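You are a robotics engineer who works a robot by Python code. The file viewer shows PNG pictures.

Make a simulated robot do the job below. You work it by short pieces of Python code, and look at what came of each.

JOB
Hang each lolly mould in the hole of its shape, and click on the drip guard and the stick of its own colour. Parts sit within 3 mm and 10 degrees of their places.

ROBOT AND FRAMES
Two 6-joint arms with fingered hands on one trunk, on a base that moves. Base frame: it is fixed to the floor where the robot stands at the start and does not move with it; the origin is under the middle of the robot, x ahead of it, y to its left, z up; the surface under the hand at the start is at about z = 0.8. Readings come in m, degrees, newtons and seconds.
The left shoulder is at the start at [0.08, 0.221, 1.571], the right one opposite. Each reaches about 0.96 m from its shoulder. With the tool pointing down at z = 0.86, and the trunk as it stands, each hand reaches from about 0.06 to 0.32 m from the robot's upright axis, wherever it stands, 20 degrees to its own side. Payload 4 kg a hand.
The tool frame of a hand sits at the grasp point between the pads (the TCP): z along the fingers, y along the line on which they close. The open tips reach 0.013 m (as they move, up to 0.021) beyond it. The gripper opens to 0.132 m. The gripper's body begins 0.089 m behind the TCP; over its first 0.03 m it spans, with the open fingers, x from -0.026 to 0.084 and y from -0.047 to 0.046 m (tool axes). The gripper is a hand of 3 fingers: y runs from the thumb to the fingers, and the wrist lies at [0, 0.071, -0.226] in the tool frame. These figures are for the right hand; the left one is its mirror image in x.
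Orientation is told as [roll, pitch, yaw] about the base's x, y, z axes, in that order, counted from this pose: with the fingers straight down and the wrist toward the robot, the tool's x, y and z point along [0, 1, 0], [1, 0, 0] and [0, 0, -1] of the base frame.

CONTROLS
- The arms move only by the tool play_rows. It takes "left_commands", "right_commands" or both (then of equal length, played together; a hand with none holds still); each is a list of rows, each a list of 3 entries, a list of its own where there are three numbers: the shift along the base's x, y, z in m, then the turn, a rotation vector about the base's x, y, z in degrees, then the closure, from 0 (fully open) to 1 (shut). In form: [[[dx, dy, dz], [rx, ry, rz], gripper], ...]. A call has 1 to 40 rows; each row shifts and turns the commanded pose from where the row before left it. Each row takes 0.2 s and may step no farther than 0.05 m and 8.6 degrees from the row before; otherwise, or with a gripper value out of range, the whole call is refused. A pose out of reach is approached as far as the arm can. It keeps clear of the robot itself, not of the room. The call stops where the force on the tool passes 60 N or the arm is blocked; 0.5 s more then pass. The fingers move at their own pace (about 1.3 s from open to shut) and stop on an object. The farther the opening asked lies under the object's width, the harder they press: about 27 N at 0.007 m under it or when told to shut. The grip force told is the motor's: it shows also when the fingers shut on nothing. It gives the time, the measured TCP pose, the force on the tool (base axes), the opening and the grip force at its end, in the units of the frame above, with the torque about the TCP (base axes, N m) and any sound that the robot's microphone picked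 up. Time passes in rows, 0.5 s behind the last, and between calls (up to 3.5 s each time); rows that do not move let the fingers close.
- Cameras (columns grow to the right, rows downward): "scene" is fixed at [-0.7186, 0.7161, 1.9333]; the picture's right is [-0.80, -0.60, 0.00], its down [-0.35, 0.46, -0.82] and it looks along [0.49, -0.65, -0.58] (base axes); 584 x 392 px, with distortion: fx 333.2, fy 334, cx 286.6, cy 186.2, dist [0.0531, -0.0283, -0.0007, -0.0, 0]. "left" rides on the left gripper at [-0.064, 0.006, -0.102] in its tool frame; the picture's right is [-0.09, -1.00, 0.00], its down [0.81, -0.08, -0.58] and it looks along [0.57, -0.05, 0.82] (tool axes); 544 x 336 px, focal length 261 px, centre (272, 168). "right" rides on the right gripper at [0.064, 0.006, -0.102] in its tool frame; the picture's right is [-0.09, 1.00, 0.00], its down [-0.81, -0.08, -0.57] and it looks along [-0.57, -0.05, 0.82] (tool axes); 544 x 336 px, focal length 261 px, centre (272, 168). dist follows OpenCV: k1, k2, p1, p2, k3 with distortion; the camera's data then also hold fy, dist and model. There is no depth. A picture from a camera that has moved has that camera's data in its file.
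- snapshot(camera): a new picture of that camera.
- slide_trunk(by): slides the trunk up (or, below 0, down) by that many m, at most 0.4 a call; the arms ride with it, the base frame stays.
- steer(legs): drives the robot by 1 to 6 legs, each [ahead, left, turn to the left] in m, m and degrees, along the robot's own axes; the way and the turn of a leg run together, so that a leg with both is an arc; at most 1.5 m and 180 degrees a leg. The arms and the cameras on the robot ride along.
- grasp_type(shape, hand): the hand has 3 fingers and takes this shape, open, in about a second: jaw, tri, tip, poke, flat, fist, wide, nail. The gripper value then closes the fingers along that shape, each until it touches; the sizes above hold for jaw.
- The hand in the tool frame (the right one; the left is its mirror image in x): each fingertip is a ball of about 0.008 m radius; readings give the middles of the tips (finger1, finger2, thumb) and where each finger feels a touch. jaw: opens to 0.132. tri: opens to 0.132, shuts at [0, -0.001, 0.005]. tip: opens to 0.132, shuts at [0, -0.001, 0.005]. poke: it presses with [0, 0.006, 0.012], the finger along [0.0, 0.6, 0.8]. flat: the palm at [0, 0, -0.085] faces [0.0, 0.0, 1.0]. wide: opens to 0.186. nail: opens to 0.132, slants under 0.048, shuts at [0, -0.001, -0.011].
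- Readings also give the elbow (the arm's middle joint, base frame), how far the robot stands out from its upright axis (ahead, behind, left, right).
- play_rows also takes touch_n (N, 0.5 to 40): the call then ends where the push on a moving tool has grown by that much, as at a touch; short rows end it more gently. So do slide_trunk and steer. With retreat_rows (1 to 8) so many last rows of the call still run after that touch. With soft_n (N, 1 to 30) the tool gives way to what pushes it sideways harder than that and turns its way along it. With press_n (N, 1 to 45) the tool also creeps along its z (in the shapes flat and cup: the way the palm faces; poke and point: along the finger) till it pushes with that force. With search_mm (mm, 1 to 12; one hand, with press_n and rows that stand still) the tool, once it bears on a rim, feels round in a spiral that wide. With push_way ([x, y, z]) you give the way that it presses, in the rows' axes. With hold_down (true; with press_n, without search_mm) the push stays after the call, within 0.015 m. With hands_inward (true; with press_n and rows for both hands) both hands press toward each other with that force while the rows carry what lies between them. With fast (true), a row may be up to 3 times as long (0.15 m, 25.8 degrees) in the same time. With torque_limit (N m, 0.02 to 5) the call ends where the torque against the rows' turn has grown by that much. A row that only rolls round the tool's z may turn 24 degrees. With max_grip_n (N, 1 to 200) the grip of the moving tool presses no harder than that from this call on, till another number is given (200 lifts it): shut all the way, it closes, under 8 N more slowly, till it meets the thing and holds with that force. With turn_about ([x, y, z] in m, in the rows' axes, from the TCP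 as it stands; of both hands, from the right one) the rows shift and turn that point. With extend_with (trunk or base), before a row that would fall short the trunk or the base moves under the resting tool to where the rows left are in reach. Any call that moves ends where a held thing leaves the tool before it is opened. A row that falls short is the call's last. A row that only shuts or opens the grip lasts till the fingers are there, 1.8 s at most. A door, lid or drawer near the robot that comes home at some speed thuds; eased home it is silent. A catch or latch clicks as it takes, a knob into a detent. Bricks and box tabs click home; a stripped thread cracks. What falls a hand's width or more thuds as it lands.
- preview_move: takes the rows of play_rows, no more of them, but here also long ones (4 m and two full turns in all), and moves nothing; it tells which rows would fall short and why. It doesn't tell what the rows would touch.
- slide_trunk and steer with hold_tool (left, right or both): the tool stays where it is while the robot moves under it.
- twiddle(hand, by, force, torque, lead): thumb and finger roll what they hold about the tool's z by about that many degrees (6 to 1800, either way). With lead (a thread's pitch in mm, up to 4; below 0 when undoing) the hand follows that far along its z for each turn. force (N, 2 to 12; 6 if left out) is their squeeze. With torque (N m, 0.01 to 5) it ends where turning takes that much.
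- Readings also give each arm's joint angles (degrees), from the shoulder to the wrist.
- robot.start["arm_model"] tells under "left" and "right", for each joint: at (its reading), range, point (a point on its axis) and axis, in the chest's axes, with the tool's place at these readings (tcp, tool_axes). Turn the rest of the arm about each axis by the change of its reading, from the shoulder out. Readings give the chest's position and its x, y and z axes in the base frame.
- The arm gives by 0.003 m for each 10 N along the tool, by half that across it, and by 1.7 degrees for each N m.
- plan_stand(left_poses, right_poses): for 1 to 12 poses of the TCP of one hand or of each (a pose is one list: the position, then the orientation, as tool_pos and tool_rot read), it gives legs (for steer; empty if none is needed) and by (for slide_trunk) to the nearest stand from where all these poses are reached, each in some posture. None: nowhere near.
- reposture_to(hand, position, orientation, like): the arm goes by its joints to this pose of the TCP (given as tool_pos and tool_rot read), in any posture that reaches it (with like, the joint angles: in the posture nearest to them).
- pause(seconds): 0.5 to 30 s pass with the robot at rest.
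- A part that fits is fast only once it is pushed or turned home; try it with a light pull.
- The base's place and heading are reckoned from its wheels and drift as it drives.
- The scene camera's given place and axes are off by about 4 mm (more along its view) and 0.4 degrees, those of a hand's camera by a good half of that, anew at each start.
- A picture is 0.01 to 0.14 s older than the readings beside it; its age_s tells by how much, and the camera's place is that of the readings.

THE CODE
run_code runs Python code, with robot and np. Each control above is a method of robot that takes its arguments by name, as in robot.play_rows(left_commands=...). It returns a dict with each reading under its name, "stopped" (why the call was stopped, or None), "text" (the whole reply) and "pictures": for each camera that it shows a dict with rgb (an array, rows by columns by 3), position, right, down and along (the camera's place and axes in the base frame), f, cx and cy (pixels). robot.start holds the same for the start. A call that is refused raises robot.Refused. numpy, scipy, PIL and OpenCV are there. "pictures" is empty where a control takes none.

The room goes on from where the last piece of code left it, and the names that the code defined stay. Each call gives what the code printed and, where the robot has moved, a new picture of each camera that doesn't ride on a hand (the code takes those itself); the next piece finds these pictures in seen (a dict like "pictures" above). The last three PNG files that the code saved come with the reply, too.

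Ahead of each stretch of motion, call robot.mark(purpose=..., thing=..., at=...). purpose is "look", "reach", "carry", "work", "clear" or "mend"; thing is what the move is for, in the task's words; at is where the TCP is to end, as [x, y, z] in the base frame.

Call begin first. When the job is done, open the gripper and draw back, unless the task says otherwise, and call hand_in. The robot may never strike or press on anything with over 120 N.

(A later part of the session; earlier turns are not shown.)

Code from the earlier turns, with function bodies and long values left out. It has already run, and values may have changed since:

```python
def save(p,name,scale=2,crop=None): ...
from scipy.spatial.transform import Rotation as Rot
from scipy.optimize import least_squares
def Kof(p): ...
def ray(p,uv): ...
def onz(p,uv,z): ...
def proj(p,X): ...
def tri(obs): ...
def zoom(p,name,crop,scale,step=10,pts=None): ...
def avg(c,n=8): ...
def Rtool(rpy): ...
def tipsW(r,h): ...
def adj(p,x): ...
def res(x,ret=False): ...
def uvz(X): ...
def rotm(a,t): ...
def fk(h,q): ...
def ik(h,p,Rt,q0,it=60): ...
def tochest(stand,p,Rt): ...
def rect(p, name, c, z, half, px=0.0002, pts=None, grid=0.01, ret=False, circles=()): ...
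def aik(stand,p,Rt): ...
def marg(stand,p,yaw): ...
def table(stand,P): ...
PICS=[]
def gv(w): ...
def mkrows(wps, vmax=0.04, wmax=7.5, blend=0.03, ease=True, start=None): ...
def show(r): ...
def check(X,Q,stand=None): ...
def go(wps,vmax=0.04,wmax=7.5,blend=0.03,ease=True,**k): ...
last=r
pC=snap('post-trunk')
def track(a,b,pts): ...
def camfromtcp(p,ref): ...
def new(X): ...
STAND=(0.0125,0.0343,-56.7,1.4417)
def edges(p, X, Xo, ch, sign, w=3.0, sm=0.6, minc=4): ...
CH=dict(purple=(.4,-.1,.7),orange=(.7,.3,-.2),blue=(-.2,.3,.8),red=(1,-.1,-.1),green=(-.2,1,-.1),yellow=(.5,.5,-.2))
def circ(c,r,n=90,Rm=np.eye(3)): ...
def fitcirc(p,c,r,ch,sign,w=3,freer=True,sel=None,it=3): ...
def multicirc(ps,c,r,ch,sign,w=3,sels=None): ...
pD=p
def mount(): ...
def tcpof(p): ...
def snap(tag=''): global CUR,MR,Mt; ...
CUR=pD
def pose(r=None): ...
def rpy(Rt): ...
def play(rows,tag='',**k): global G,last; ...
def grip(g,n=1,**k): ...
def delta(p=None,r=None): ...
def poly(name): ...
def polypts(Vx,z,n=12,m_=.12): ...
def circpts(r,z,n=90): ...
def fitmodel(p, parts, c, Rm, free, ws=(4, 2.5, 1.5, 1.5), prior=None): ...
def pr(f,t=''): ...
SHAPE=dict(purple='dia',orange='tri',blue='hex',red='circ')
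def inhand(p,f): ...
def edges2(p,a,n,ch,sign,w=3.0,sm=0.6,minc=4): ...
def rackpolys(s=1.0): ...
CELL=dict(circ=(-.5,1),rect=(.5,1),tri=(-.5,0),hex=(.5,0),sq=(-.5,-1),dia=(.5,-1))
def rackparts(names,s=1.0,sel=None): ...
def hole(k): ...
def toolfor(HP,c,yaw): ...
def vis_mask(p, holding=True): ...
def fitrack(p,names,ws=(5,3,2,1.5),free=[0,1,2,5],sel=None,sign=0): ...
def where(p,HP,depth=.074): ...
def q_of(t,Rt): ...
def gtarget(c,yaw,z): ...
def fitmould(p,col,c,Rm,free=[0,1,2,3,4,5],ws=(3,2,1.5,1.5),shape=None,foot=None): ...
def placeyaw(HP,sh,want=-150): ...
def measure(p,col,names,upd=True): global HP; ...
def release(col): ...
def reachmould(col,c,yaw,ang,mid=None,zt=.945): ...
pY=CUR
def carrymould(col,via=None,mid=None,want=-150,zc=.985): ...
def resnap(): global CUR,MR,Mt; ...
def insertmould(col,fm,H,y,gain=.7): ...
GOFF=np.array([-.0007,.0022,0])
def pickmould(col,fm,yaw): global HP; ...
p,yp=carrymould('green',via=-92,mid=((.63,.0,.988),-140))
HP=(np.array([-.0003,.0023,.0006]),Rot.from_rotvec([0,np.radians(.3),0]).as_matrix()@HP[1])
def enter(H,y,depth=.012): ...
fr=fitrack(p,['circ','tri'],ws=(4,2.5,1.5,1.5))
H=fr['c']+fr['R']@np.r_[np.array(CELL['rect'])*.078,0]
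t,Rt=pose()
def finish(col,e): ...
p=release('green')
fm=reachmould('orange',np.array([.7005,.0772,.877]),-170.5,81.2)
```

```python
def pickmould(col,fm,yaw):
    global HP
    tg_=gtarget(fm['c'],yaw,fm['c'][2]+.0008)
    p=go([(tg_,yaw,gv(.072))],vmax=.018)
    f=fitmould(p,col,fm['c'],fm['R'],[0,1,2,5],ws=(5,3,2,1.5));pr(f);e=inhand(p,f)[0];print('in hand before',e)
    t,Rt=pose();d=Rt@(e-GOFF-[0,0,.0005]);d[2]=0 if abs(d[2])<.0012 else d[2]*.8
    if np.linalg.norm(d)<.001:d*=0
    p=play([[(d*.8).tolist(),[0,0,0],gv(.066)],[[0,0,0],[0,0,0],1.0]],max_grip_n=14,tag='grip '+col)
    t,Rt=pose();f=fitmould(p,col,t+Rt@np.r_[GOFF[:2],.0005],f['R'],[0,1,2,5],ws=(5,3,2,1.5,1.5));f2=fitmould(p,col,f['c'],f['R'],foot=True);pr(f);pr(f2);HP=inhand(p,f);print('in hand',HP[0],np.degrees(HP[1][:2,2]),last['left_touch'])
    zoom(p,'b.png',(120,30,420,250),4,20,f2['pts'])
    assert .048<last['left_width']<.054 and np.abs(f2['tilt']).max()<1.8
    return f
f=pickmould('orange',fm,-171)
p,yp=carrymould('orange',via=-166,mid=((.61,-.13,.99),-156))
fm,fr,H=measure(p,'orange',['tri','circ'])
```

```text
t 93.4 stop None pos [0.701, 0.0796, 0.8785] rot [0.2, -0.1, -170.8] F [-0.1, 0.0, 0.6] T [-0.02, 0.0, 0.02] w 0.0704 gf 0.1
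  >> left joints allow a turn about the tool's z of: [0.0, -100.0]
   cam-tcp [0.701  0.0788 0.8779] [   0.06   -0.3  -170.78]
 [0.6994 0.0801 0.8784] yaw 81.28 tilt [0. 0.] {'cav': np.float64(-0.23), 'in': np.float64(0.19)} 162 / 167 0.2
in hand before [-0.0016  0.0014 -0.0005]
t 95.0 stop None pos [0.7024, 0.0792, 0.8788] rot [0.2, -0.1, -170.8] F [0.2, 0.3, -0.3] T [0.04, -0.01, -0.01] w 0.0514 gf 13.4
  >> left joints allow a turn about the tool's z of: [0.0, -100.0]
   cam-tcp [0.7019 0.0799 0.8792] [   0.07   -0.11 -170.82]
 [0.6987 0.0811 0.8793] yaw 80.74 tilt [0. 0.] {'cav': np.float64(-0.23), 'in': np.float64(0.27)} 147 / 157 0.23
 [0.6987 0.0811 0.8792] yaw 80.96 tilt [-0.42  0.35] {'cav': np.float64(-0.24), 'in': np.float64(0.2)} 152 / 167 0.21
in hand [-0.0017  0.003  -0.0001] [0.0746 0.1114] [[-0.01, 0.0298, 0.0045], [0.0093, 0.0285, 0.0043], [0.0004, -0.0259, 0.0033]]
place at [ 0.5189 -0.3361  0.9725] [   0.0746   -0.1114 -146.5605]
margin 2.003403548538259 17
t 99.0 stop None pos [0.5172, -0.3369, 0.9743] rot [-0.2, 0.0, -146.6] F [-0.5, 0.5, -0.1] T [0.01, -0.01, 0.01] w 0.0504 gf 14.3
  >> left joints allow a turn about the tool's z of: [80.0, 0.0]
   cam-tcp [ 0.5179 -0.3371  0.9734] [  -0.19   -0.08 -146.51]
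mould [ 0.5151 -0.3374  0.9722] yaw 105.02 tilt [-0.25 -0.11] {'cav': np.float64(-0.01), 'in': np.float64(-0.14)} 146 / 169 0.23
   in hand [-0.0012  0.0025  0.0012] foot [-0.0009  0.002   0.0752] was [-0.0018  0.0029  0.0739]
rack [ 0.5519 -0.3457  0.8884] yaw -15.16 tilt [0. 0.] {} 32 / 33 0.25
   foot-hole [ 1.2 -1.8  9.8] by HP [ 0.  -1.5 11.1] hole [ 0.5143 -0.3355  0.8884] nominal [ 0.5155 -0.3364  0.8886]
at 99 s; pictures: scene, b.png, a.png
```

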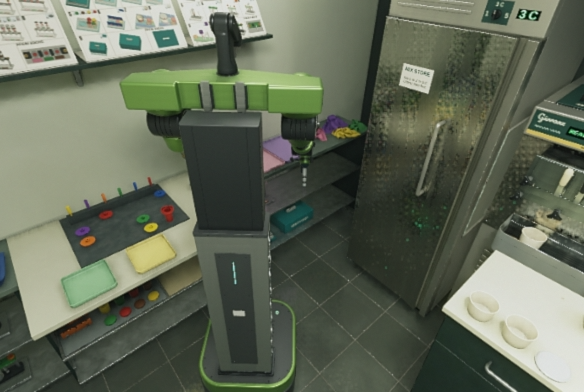

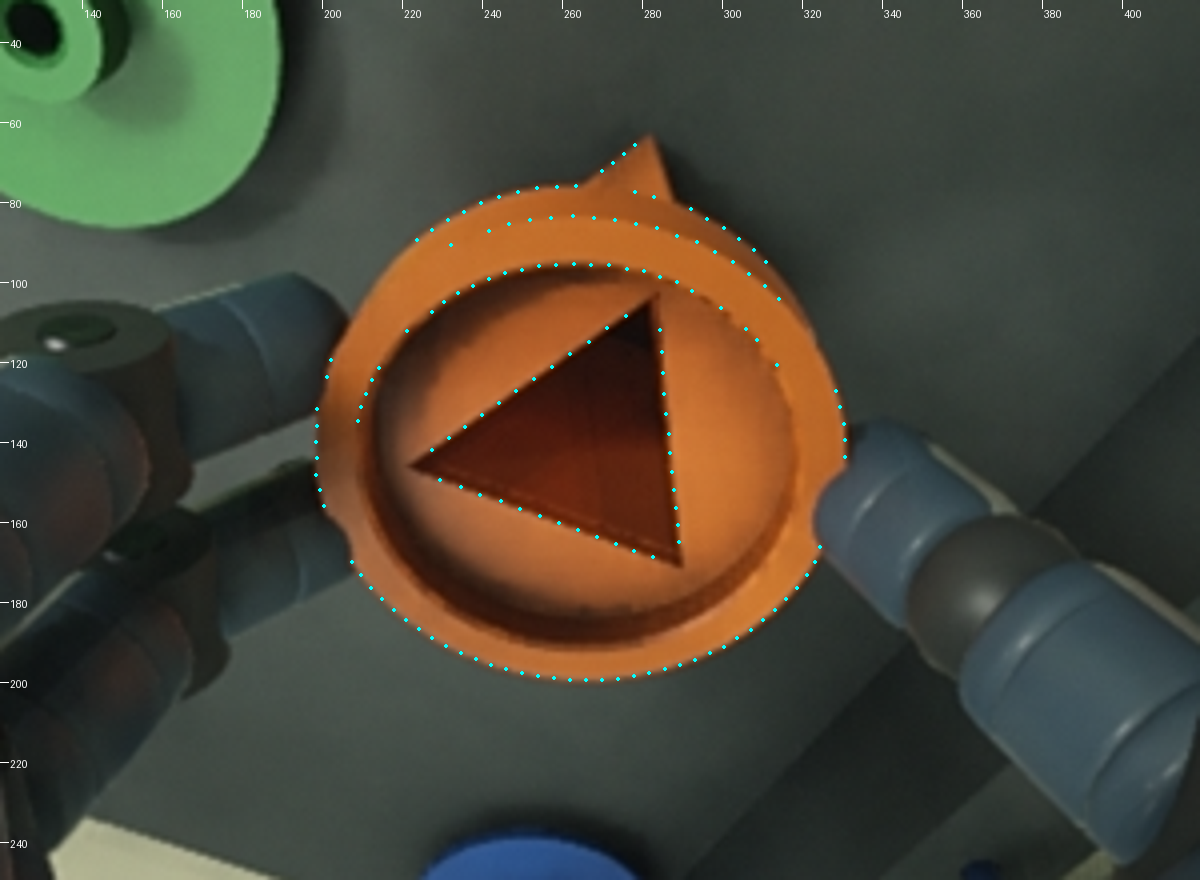

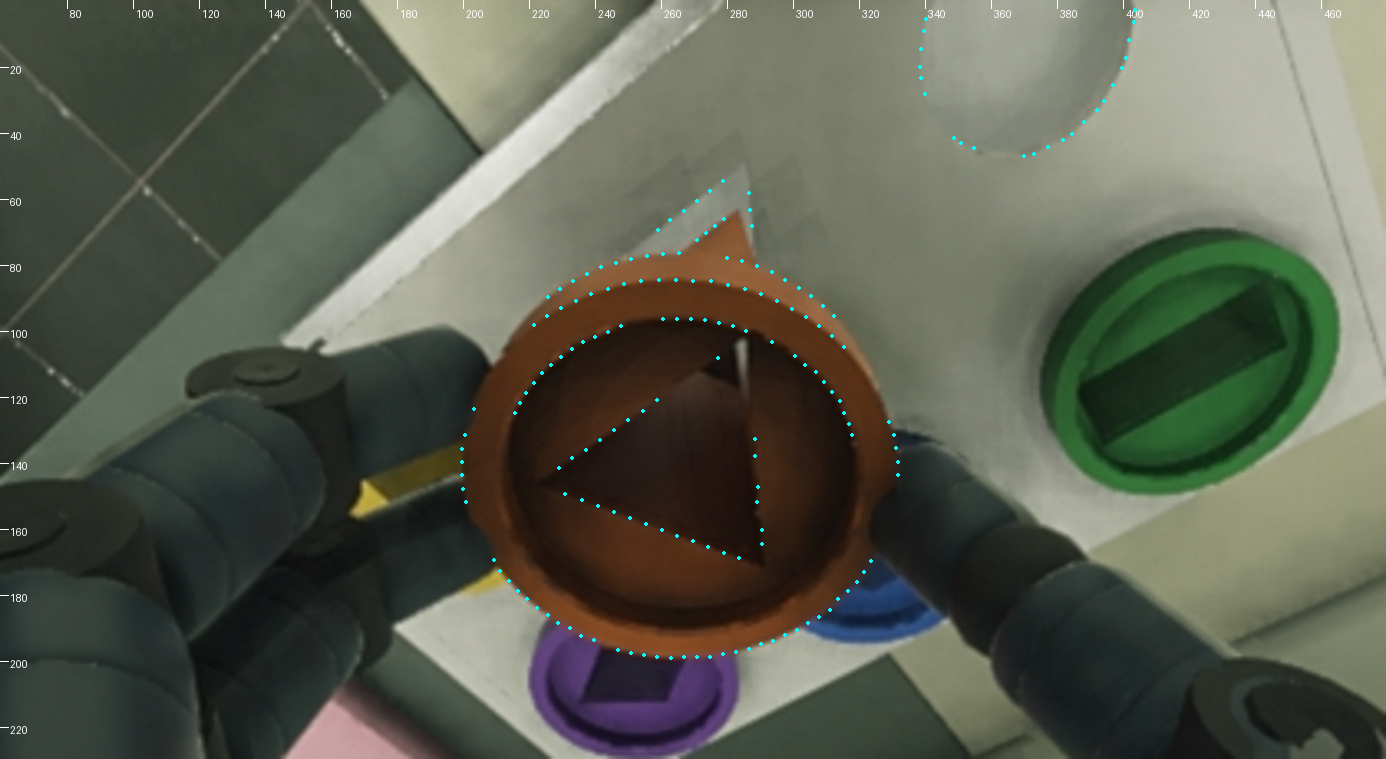

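```python
pH=CUR
HP=(np.array([-.0014,.0027,.0006]),HP[1])
p=enter(H+[.0002,0,0],yp,.035)
fr2=fitrack(p,['circ'],ws=(4,2.5,1.5,1.5),free=[0,1]);pr(fr2);fr1=fitrack(pH,['circ'],ws=(4,2.5,1.5,1.5),free=[0,1]);pr(fr1)
for q in (pH,p): pr(fitmould(q,'green',hole('rect')+[0,0,.009],-105,[0,1,5]))
t,Rt=pose();fm=fitmould(p,'orange',t+Rt@HP[0],Rt@HP[1]);pr(fm);print(H,where(p,HP))
save(p,'a.png',2.5)
```

```text
t 101.9 stop None pos [0.5177, -0.3354, 0.9271] rot [0.1, -0.1, -146.5] F [0.5, -0.6, 1.4] T [0.0, 0.05, -0.04] w 0.0504 gf 13.7
  >> left joints allow a turn about the tool's z of: [80.0, -10.0]
   cam-tcp [ 0.5183 -0.3355  0.9276] [   0.22   -0.   -146.62]
 [ 0.5533 -0.3464  0.8886] yaw -15.00 tilt [0. 0.] {} 20 / 27 0.16
 [ 0.5521 -0.3458  0.8886] yaw -15.00 tilt [0. 0.] {} 21 / 23 0.19
 [ 0.6115 -0.2795  0.8976] yaw -104.95 tilt [0. 0.] {'cav': np.float64(0.32), 'in': np.float64(-0.04)} 192 / 210 0.28
 [ 0.6133 -0.2804  0.8976] yaw -105.38 tilt [0. 0.] {'cav': np.float64(0.47), 'in': np.float64(0.17)} 193 / 207 0.21
 [ 0.5155 -0.3357  0.9266] yaw 105.09 tilt [-0.67 -0.12] {'cav': np.float64(0.02), 'in': np.float64(-0.13)} 137 / 162 0.22
[ 0.5143 -0.3355  0.8884] (array([ 0.5153, -0.3358,  0.927 ]), array([ 0.5155, -0.3359,  0.853 ]), np.float64(104.94272117973141))
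at 102 s; pictures: scene, a.png
```

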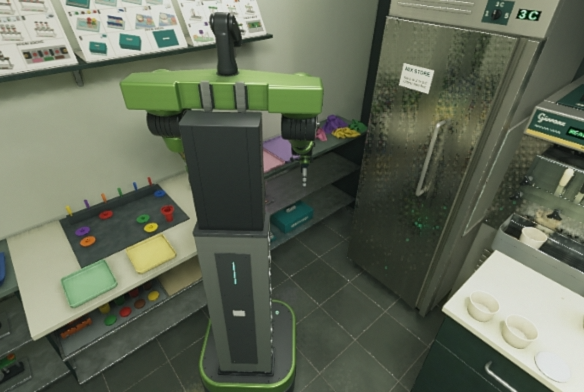

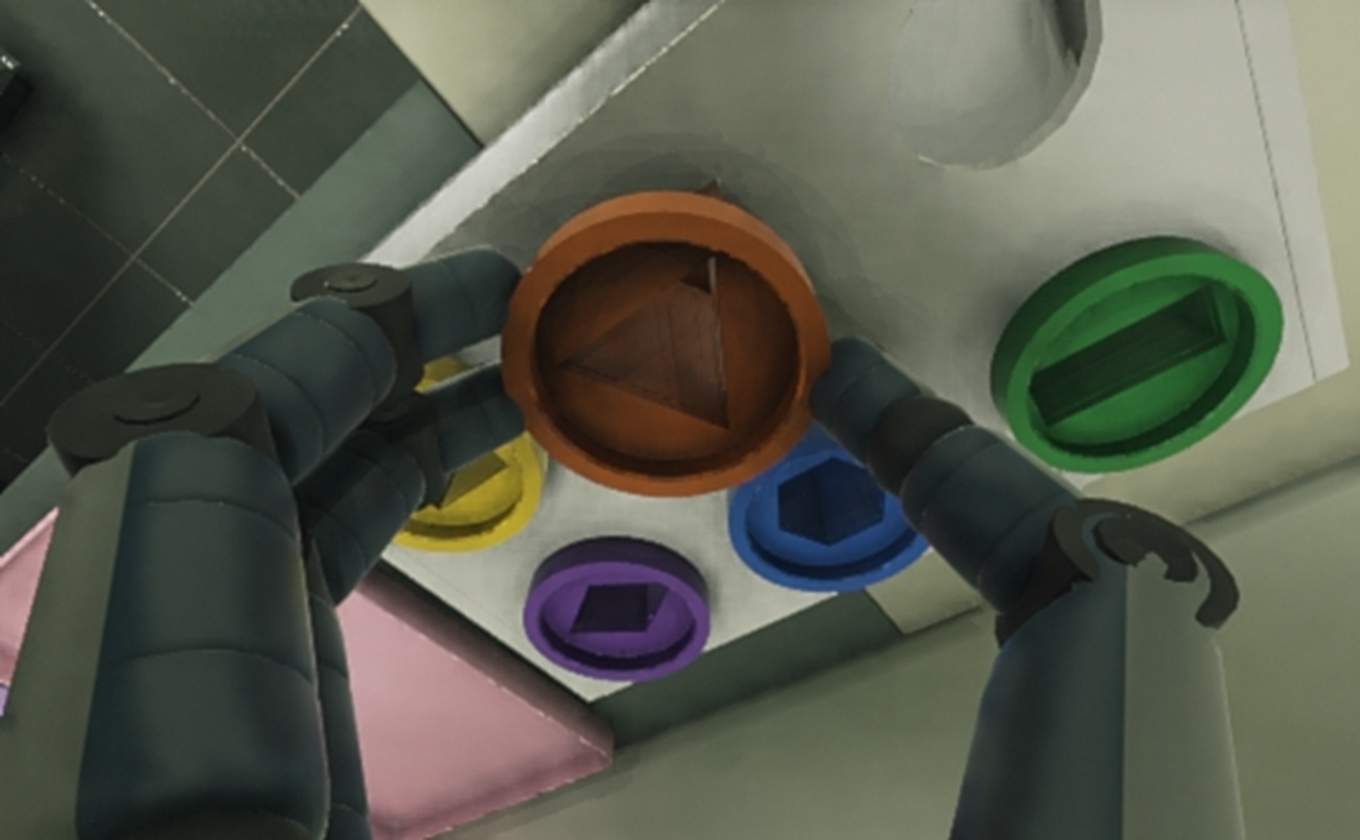

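```python
p=finish('orange',(.0002,-.0003))
po=[q for q in PICS if q['tag']=='hover orange'][0]
Y=onz(po,[(14,62),(30,66),(43,80),(47,92),(40,102)],.8035);print(Y, new((.516,.043,.877)))
s=least_squares(lambda c:np.linalg.norm(Y[:,:2]-c,axis=1)-.016,[.516,.021]);print(s.x,s.fun)
for z in (.878,.93,.99):print([aik(STAND,(.517,.022,z),Rtool([0,0,y]))[0].round(0) for y in (-150,-160)])
```

```text
t 104.0 stop stopped in row 7 (left hand): the force on the tool changed by as much as was asked; the commanded pose now lies on the row's line, as far along as the tool got pos [0.5192, -0.3356, 0.9027] rot [0.1, -0.2, -146.6] F [0.3, -0.7, 1.4] T [0.01, 0.05, -0.01] w 0.0508 gf 13.9
  >> left joints allow a turn about the tool's z of: [80.0, -20.0] | stopped in row 7 (left hand): the force on the tool changed by as much as was asked; the commanded pose now lies on the row's line, as far along as the tool got
   cam-tcp [ 0.5185 -0.3366  0.9036] [   0.09   -0.17 -146.7 ]
 [ 0.5158 -0.3368  0.9026] yaw 104.86 tilt [-0.22 -0.14] {'cav': np.float64(0.01), 'in': np.float64(0.22)} 139 / 158 0.21
in hand [-0.0013  0.0023  0.001 ]
[[0.5033 0.0387 0.8035]
 [0.5148 0.0387 0.8035]
 [0.5223 0.0291 0.8035]
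 [0.5233 0.0189 0.8035]
 [0.5154 0.0077 0.8035]] [0.5163 0.021  0.877 ]
[0.5081 0.0231] [ 0.0003  0.0009 -0.0005 -0.0002  0.0011]
[array([  31.,  -22.,  122.,  -33.,  -77., -124.]), array([  33.,  -24.,  123.,  -28.,  -71., -134.])]
[array([  31.,  -21.,  130.,  -32.,  -85., -129.]), array([  33.,  -22.,  131.,  -27.,  -79., -138.])]
[array([  31.,  -17.,  138.,  -32.,  -95., -135.]), array([  33.,  -19.,  139.,  -26.,  -89., -143.])]
at 104 s; pictures: scene, a.png
```

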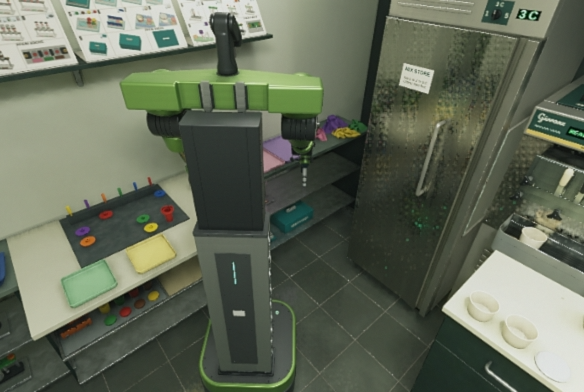

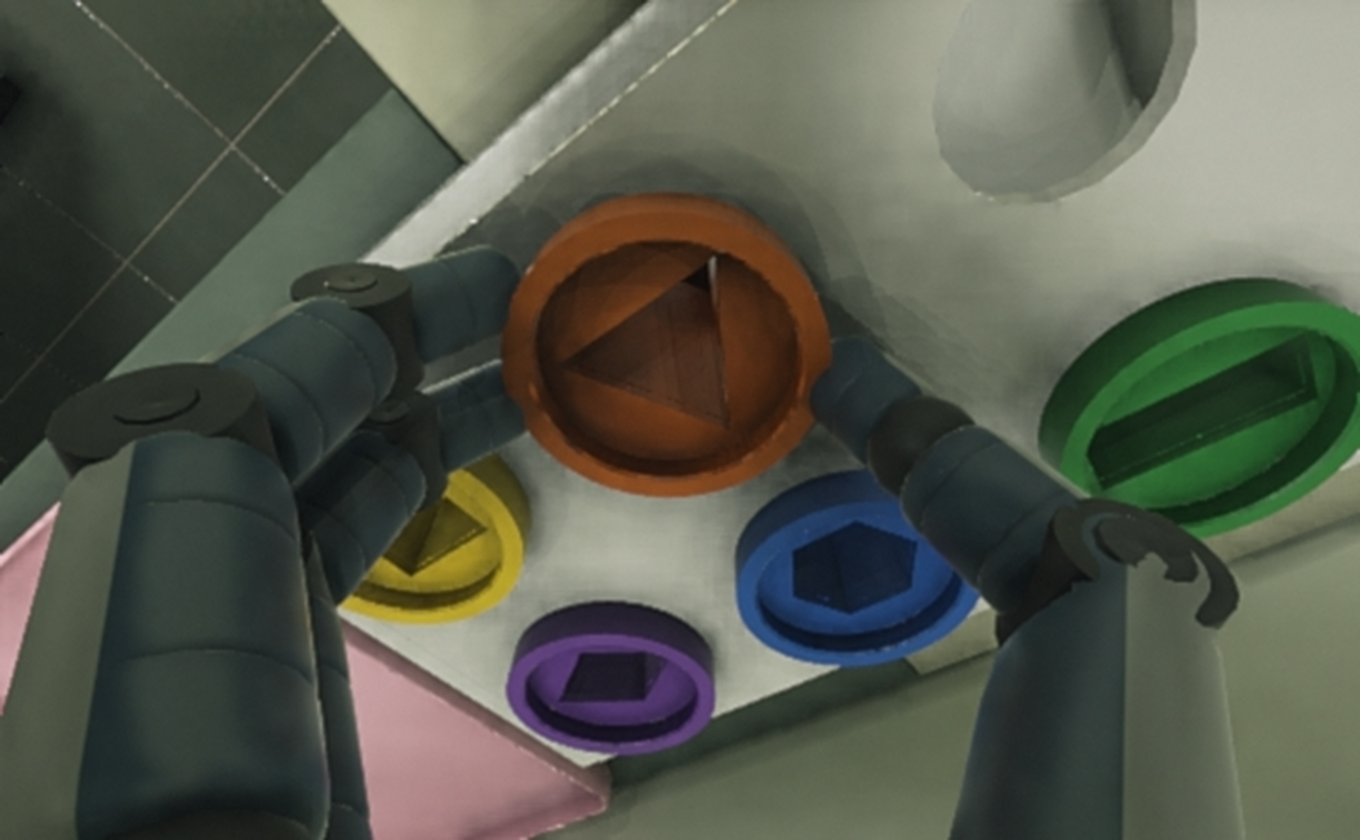

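```python
def release(col):
    t=pose()[0];robot.mark(purpose='clear',thing=col+' lolly mould',at=[t[0],t[1],.95])
    p=play([[[0,0,0],[0,0,0],gv(.060)],[[0,0,.0005],[0,0,0],gv(.067)]],tag='released '+col)
    sh=SHAPE[col];f=fitmould(p,col,hole(sh)+[0,0,.010],yp,[0,1,2,5]);pr(f);print('hole',hole(sh));return p
p=release('orange');save(p,'b.png',2.5)
cr=np.array([.510,.022,.877])
rows,X,Q=mkrows([((.518,-.336,.945),None,0.4),((.512,.023,.945),-156,.4),((.512,.023,.92),-156,.4)]);print(check(X,Q),robot.preview_move(left_commands=rows)['text'])
fm=reachmould('red',cr,-156,0)
```

```text
t 106.0 stop None pos [0.5194, -0.3352, 0.9028] rot [0.1, -0.1, -146.5] F [1.2, -0.6, -0.8] T [-0.01, 0.02, -0.03] w 0.0662 gf 0.0
  >> left joints allow a turn about the tool's z of: [80.0, -20.0]
   cam-tcp [ 0.5183 -0.3357  0.9019] [   0.16   -0.11 -146.7 ]
 [ 0.5152 -0.3358  0.8972] yaw 104.90 tilt [0. 0.] {'cav': np.float64(-0.02), 'in': np.float64(-0.05)} 148 / 172 0.22
hole [ 0.5155 -0.3364  0.8886]
7.083092972099934 every row is in reach
left fingertips at the last pose, as now bent (base frame): [[0.469, 0.017, 0.916], [0.479, -0.005, 0.916], [0.55, 0.04, 0.917]]
margin 7.105167114197528 13
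t 109.2 stop None pos [0.5137, 0.0225, 0.921] rot [0.2, 0.0, -156.2] F [-0.7, 0.1, -0.5] T [-0.01, -0.04, 0.0] w 0.0798 gf 0.0
  >> left joints allow a turn about the tool's z of: [0.0, -50.0]
   cam-tcp [0.5121 0.0231 0.9222] [   0.11    0.02 -156.21]
 [0.5114 0.0246 0.8783] yaw -1.03 tilt [0. 0.] {'cav': np.float64(0.66), 'in': np.float64(0.16)} 183 / 183 0.14
at 109 s; pictures: scene, b.png, a.png
```

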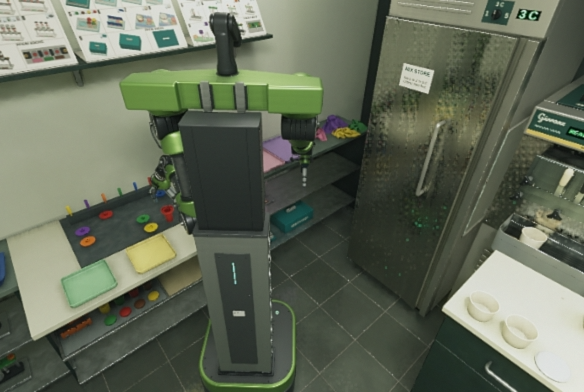

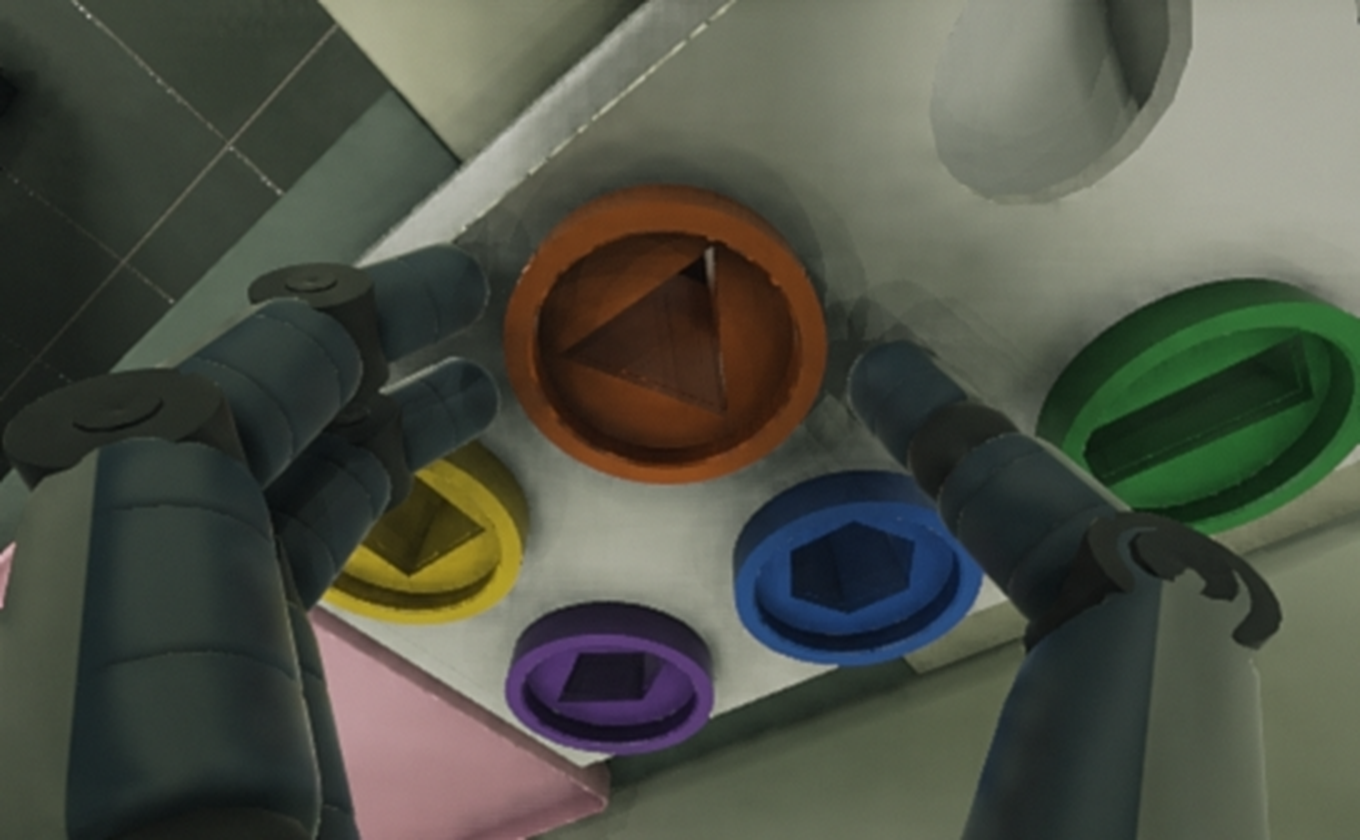

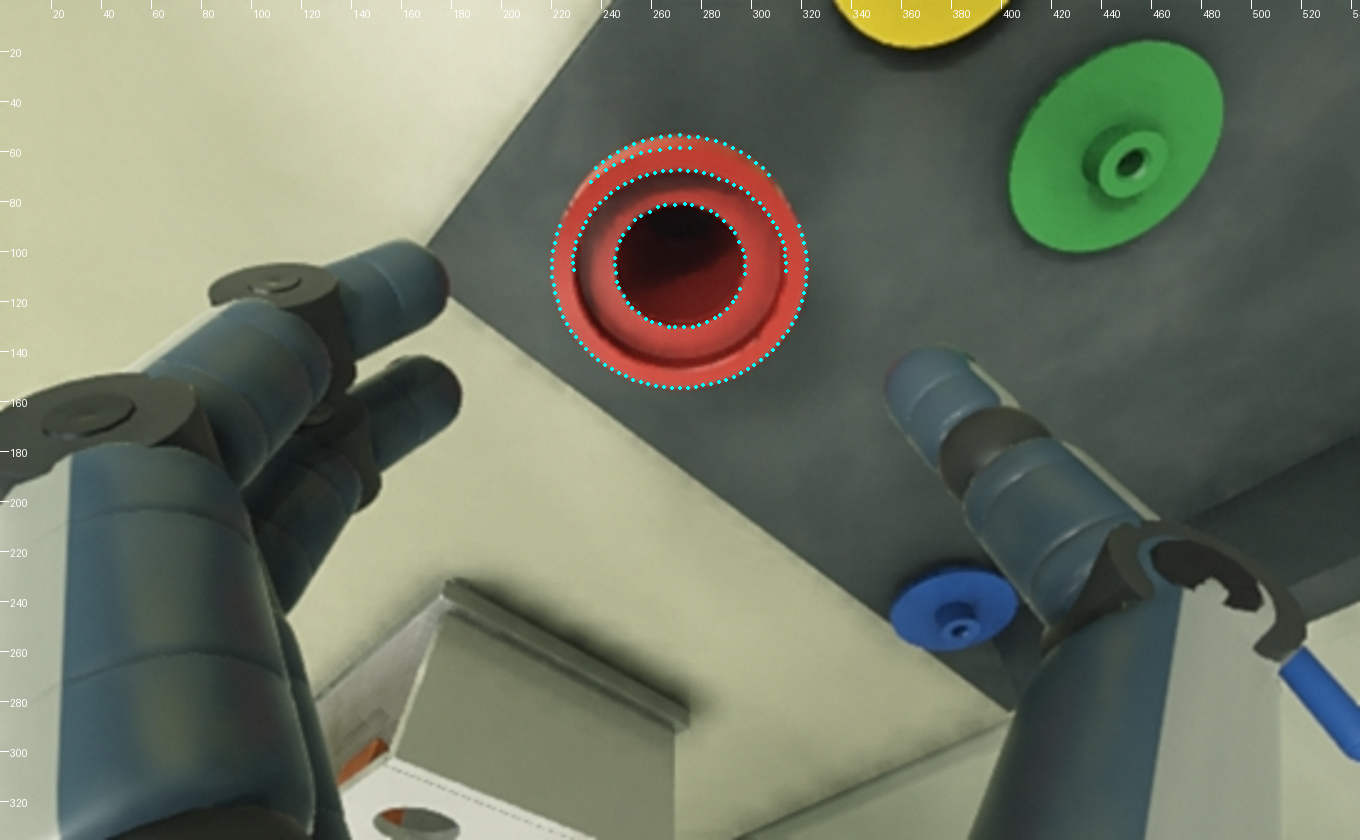

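```python
f=pickmould('red',fm,-157)
y0=placeyaw(HP,'circ',-160);print(rpy(toolfor(HP,[0,0,0],y0)[1]))
p,yp=carrymould('red',mid=((.53,-.12,.985),-168),want=-163,zc=.98)
t,Rt=pose();fm=fitmould(p,'red',t+Rt@HP[0],Rt@HP[1],foot=True,ws=(2,1.5,1.5));pr(fm);print(inhand(p,fm)[0],where(p,HP))
fr=fitrack(p,['circ'],free=[0,1]);pr(fr);H=fr['c']+fr['R']@np.r_[np.array(CELL['circ'])*.078,0];print(H,hole('circ'))
zoom(p,'a.png',(0,0,544,336),2.5,20,np.vstack([fm['pts'],fr['pts']]))
```

```text
t 110.8 stop None pos [0.5147, 0.0233, 0.8779] rot [0.1, 0.1, -156.7] F [-1.8, -0.5, 0.6] T [0.01, -0.02, -0.03] w 0.0717 gf 0.0
  >> left joints allow a turn about the tool's z of: [0.0, -60.0]
   cam-tcp [0.5136 0.0249 0.8762] [  -0.02    0.11 -156.71]
 [0.512  0.0249 0.8771] yaw -0.53 tilt [0. 0.] {'cav': np.float64(0.75), 'in': np.float64(0.17)} 178 / 186 0.2
in hand before [-0.0006  0.0014 -0.0009]
t 112.4 stop None pos [0.5148, 0.0238, 0.8783] rot [0.1, 0.1, -156.7] F [0.0, -0.1, 0.7] T [0.03, -0.01, 0.02] w 0.051 gf 13.7
  >> left joints allow a turn about the tool's z of: [0.0, -60.0]
   cam-tcp [0.5138 0.0254 0.8766] [  -0.01    0.09 -156.71]
 [0.5111 0.0245 0.8775] yaw -1.64 tilt [0. 0.] {'cav': np.float64(0.71), 'in': np.float64(0.18)} 165 / 178 0.23
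 [0.511  0.0245 0.8775] yaw -2.05 tilt [-0.68 -0.45] {'cav': np.float64(0.72), 'in': np.float64(0.2)} 191 / 200 0.2
in hand [-0.0003  0.0028 -0.0008] [-0.0121 -0.088 ] [[-0.011, 0.0287, 0.0062], [0.0109, 0.0302, 0.0044], [0.0009, -0.0277, 0.0042]]
[  -0.0121    0.088  -170.0702]
place at [ 0.5385 -0.2609  0.9718] [  -0.0121    0.088  -170.0702]
margin 11.001538372370021 12
t 115.4 stop None pos [0.5374, -0.2621, 0.9734] rot [-0.2, 0.1, -170.2] F [-0.2, -1.5, -0.1] T [0.02, -0.01, 0.01] w 0.0504 gf 14.0
  >> left joints allow a turn about the tool's z of: [50.0, -30.0]
   cam-tcp [ 0.5373 -0.2611  0.9735] [  -0.26    0.12 -170.22]
 [ 0.5346 -0.2615  0.9735] yaw -15.27 tilt [-1.13  1.26] {'cav': np.float64(0.82), 'in': np.float64(-0.09)} 140 / 169 0.23
[-0.0001  0.0027 -0.    ] (array([ 0.5344, -0.2613,  0.9744]), array([ 0.5344, -0.261 ,  0.9004]), np.float64(-15.150372163618586))
 [ 0.5521 -0.3447  0.8886] yaw -15.00 tilt [0. 0.] {} 11 / 12 0.11
[ 0.5346 -0.2592  0.8886] [ 0.5357 -0.2611  0.8886]
at 115 s; pictures: scene, b.png, a.png
```

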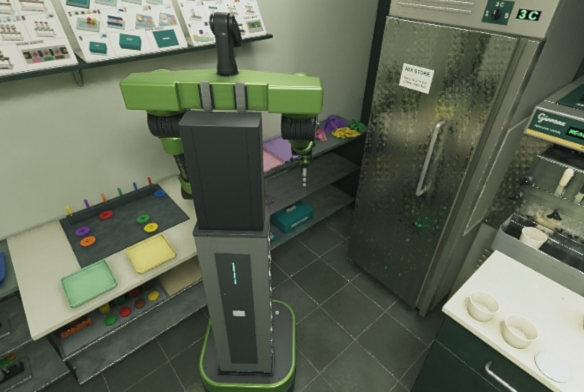

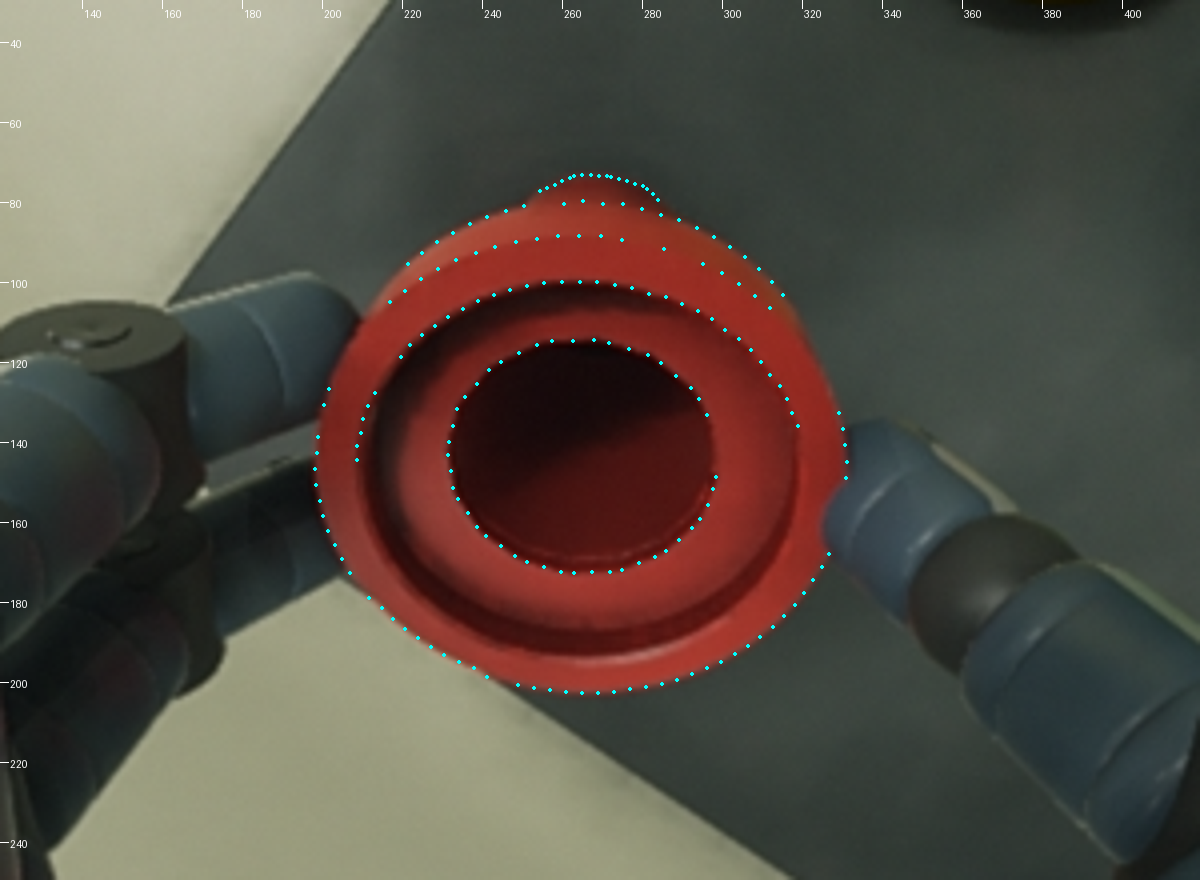

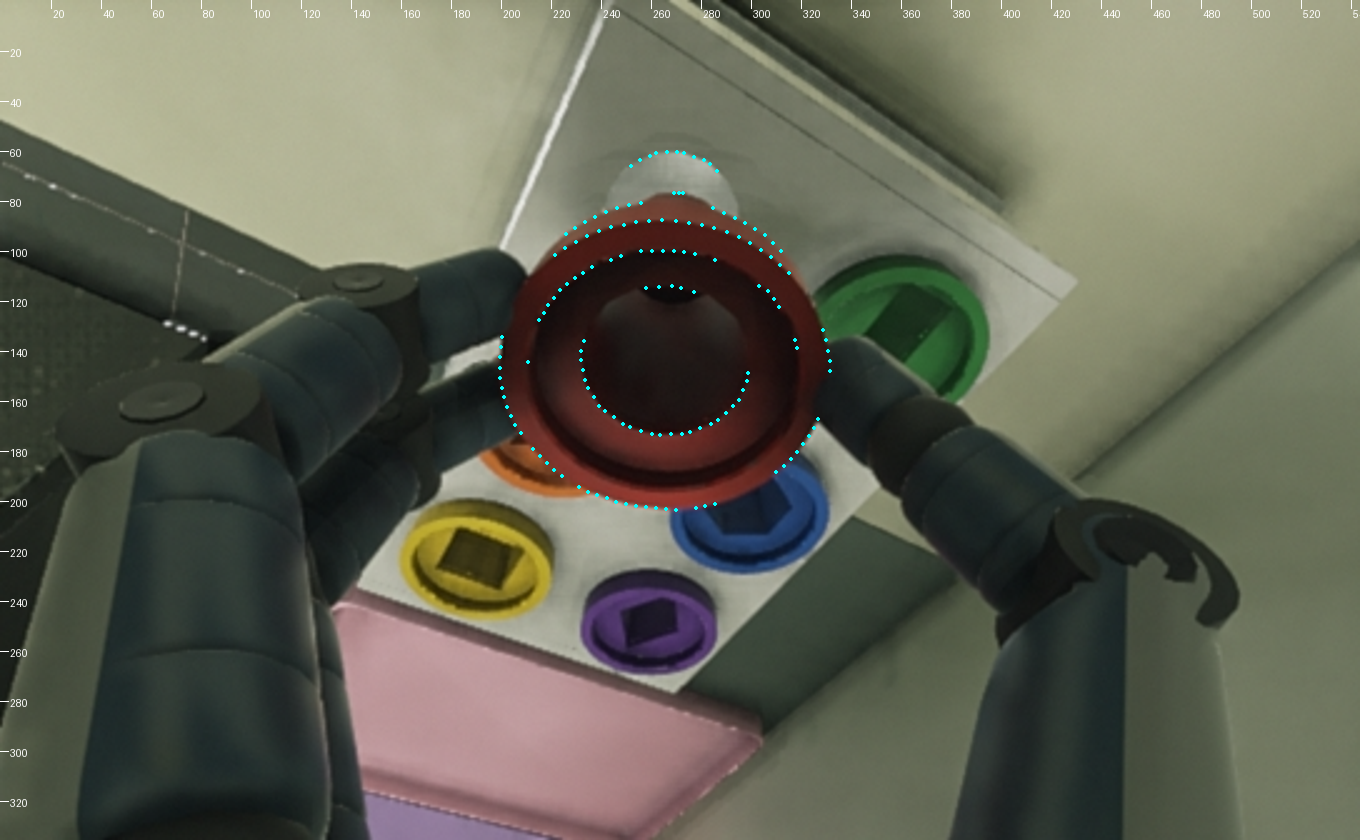

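```python
pH=CUR;HP=inhand(p,fm)
tp,Rt=toolfor(HP,H+[0,0,.074],yp);print(rpy(Rt))
p=go([(tp+[0,0,.005],Rt,1),(tp-[0,0,.025],Rt,1)],vmax=.004,wmax=1,blend=.001,ease=False,touch_n=3)
for q in (pH,p):
    for col,sh,a in (('green','rect',-105),('yellow','sq',-15),('purple','dia',75)): pr(fitmould(q,col,hole(sh)+[0,0,.009],a,[0,1,5]),col)
t,Rt=pose();fm=fitmould(p,'red',t+Rt@HP[0],Rt@HP[1]);pr(fm);print(H,where(p,HP))
save(p,'a.png',2.5)
```

```text
[  -1.6971   -0.7804 -169.9292]
t 117.8 stop None pos [0.5406, -0.2589, 0.9376] rot [-1.5, -0.8, -169.8] F [-2.7, 0.0, -0.3] T [-0.03, 0.05, -0.04] w 0.0504 gf 13.9
  >> left joints allow a turn about the tool's z of: [50.0, -30.0]
   cam-tcp [ 0.541  -0.2589  0.9376] [  -1.7    -0.83 -169.79]
green [ 0.6107 -0.28    0.8976] yaw -105.19 tilt [0. 0.] {'cav': np.float64(0.46), 'in': np.float64(0.05)} 111 / 128 0.26
yellow [ 0.494  -0.4115  0.8976] yaw -15.57 tilt [0. 0.] {'cav': np.float64(-0.13), 'in': np.float64(-0.32)} 160 / 192 0.25
purple [ 0.5695 -0.4319  0.8976] yaw 74.56 tilt [0. 0.] {'cav': np.float64(-0.2), 'in': np.float64(-0.09)} 172 / 200 0.26
green [ 0.6122 -0.2806  0.8976] yaw -104.31 tilt [0. 0.] {'cav': np.float64(0.51), 'in': np.float64(-0.27)} 103 / 120 0.25
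yellow [ 0.4951 -0.4126  0.8976] yaw -14.83 tilt [0. 0.] {'cav': np.float64(-0.02), 'in': np.float64(-0.15)} 195 / 216 0.27
purple [ 0.5708 -0.433   0.8976] yaw 75.08 tilt [0. 0.] {'cav': np.float64(-0.21), 'in': np.float64(-0.21)} 192 / 206 0.28
 [ 0.5382 -0.2592  0.9377] yaw -14.16 tilt [0.45 1.12] {'cav': np.float64(0.85), 'in': np.float64(-0.03)} 138 / 160 0.2
[ 0.5346 -0.2592  0.8886] (array([ 0.5383, -0.2593,  0.9376]), array([ 0.5383, -0.2593,  0.8636]), np.float64(-14.856358082151496))
at 118 s; pictures: scene, a.png
```

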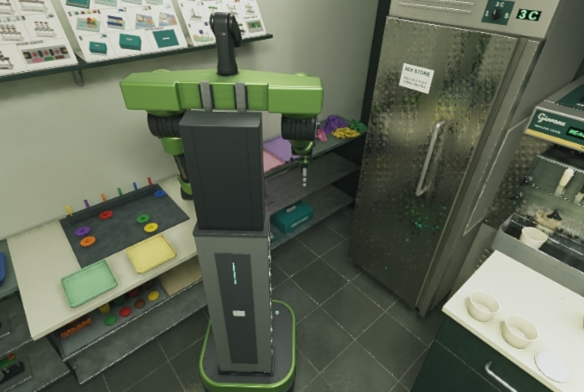

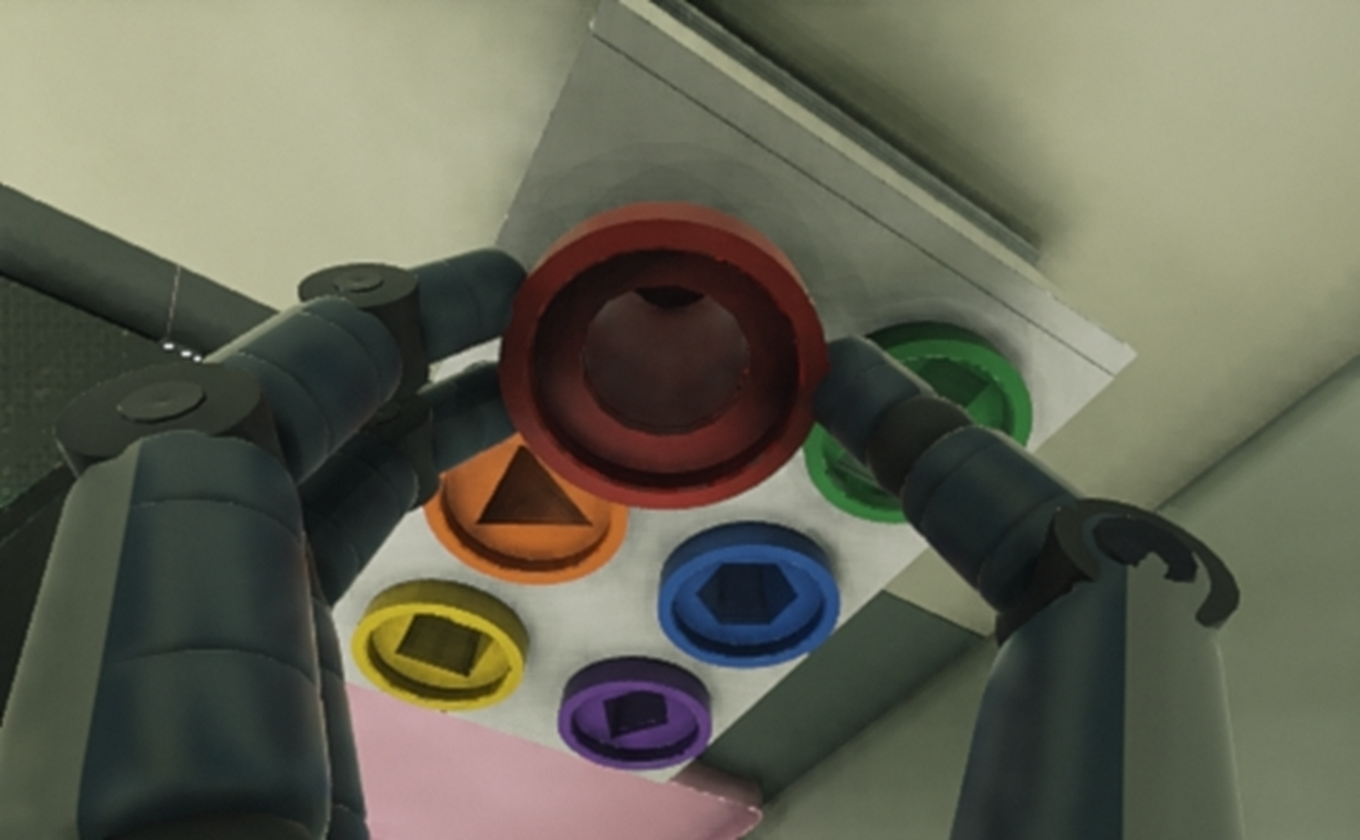

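```python
p=finish('red',(-.0022,-.0008))
```

```text
t 120.3 stop stopped in row 9 (left hand): the force on the tool changed by as much as was asked; the commanded pose now lies on the row's line, as far along as the tool got pos [0.537, -0.2596, 0.9019] rot [-1.7, -0.5, -169.8] F [-0.3, -0.6, -0.4] T [0.0, 0.0, 0.01] w 0.051 gf 14.3
  >> left joints allow a turn about the tool's z of: [50.0, -40.0] | stopped in row 9 (left hand): the force on the tool changed by as much as was asked; the commanded pose now lies on the row's line, as far along as the tool got
   cam-tcp [ 0.5376 -0.2594  0.9023] [  -1.72   -0.62 -169.66]
 [ 0.535  -0.2597  0.9024] yaw -13.70 tilt [-0.45  1.36] {'cav': np.float64(0.84), 'in': np.float64(0.03)} 139 / 159 0.2
in hand [-0.0002  0.0026 -0.0001]
at 120 s; pictures: scene, a.png
```

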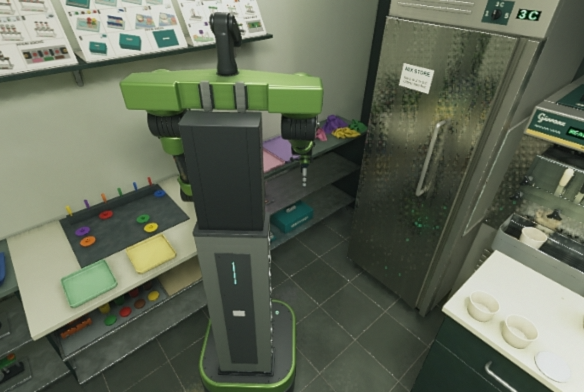

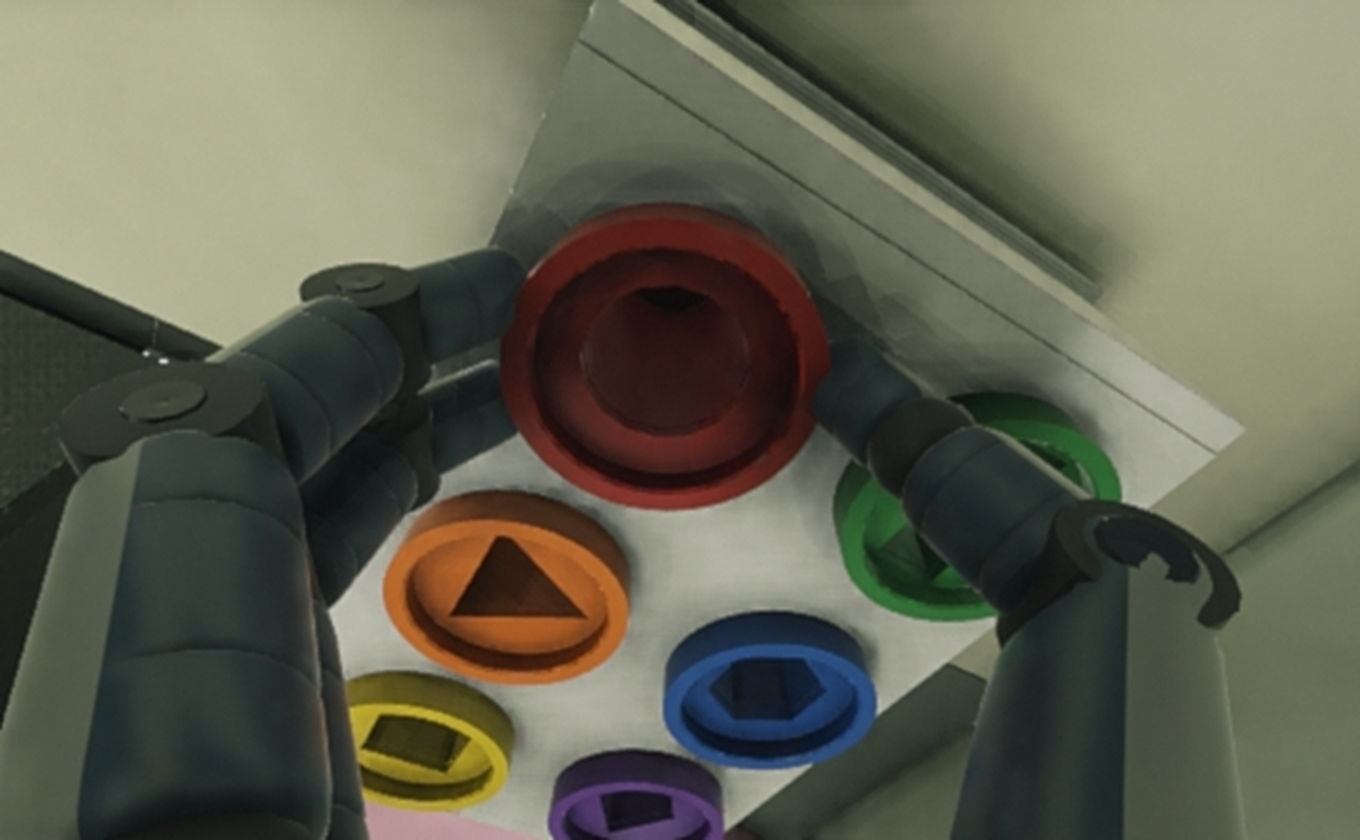

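```python
p=release('red');save(p,'b.png',2.5)
def fitguard(p,col,c,Rm=np.eye(3),free=[0,1,2],ws=(6,4,2,1.5),hub=True,mask=None):
    ch=CH[col];dd=lambda X,N:((p['position']-X)*N).sum(1);M=mask or (lambda a:np.ones(len(a),bool))
    parts=[(*circpts(.030,0),ch,0,None,lambda X,N,a:(dd(X,N)<0.0)&M(a)),(*circpts(.030,-GT),ch,0,None,lambda X,N,a:(dd(X,N)>0.0)&M(a))]
    f=fitmodel(p,parts,c,Rm,free,ws)
    if hub:
        parts+=[(*circpts(.009,.010,40),ch,0,None,lambda X,N,a:(dd(X,N)>0.02)&M(a)),(*circpts(.009,0,40),ch,0,None,lambda X,N,a:(dd(X,N)>0.02)&M(a))]
        f=fitmodel(p,parts,f['c'],f['R'],free,(1.5,1.5))
    return f
GT=.002
tagp=lambda s:[q for q in PICS if q['tag']==s][-1]
GP={}
for col,q,uv in (('blue',tagp('hover blue'),(295,172)),('green',tagp('hover red'),(446,57)),('yellow',pY,(101,62)),('red',pC,(270,134)),('orange',pD,(477,64)),('purple',pC,(374,126))):
    f=fitguard(q,col,onz(q,uv,.8175),free=[0,1]);pr(f,col);pr(fitguard(q,col,f['c']));t,Rt=tcpof(q);GP[col]=f['c']-Rt@GOFF
q=tagp('grip orange');f=fitguard(q,'green',GP['green']+tcpof(q)[1]@GOFF);pr(f)
zoom(pY,'a.png',(45,10,160,115),9,10,fitguard(pY,'yellow',onz(pY,(101,62),.8175))['pts'])
q=tagp('hover red');zoom(q,'c.png',(340,215,420,270),12,10)
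```

```text
t 121.8 stop None pos [0.5379, -0.2586, 0.9029] rot [-1.6, -0.6, -169.8] F [0.3, 0.9, -0.1] T [-0.05, 0.04, -0.02] w 0.0663 gf 0.0
  >> left joints allow a turn about the tool's z of: [50.0, -40.0]
   cam-tcp [ 0.5384 -0.259   0.9026] [  -1.7    -0.61 -169.76]
 [ 0.5362 -0.2615  0.8973] yaw -13.81 tilt [0. 0.] {'cav': np.float64(0.85), 'in': np.float64(-0.17)} 153 / 175 0.2
hole [ 0.5357 -0.2611  0.8886]
blue [ 0.7255 -0.0839  0.8175] yaw 0.00 tilt [0. 0.] {} 81 / 123 0.21
 [ 0.7277 -0.0861  0.8135] yaw 0.00 tilt [0. 0.] {} 117 / 123 0.25
green [0.6185 0.1002 0.8175] yaw 0.00 tilt [0. 0.] {} 95 / 111 0.16
 [0.6198 0.1005 0.8157] yaw 0.00 tilt [0. 0.] {} 103 / 124 0.19
yellow [0.5327 0.1178 0.8175] yaw 0.00 tilt [0. 0.] {} 71 / 102 0.21
 [0.5324 0.1154 0.8143] yaw 0.00 tilt [0. 0.] {} 105 / 124 0.16
red [0.7956 0.184  0.8175] yaw 0.00 tilt [0. 0.] {} 108 / 113 0.17
 [0.796  0.184  0.8169] yaw 0.00 tilt [0. 0.] {} 108 / 111 0.18
orange [0.6878 0.3389 0.8175] yaw 0.00 tilt [0. 0.] {} 94 / 106 0.14
 [0.6881 0.3405 0.8157] yaw 0.00 tilt [0. 0.] {} 101 / 126 0.17
purple [0.773  0.3155 0.8175] yaw 0.00 tilt [0. 0.] {} 107 / 126 0.18
 [0.7748 0.3175 0.8136] yaw 0.00 tilt [0. 0.] {} 126 / 126 0.24
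 [0.6168 0.0997 0.8155] yaw 0.00 tilt [0. 0.] {} 92 / 93 0.23
at 122 s; pictures: scene, b.png, a.png, c.png
```

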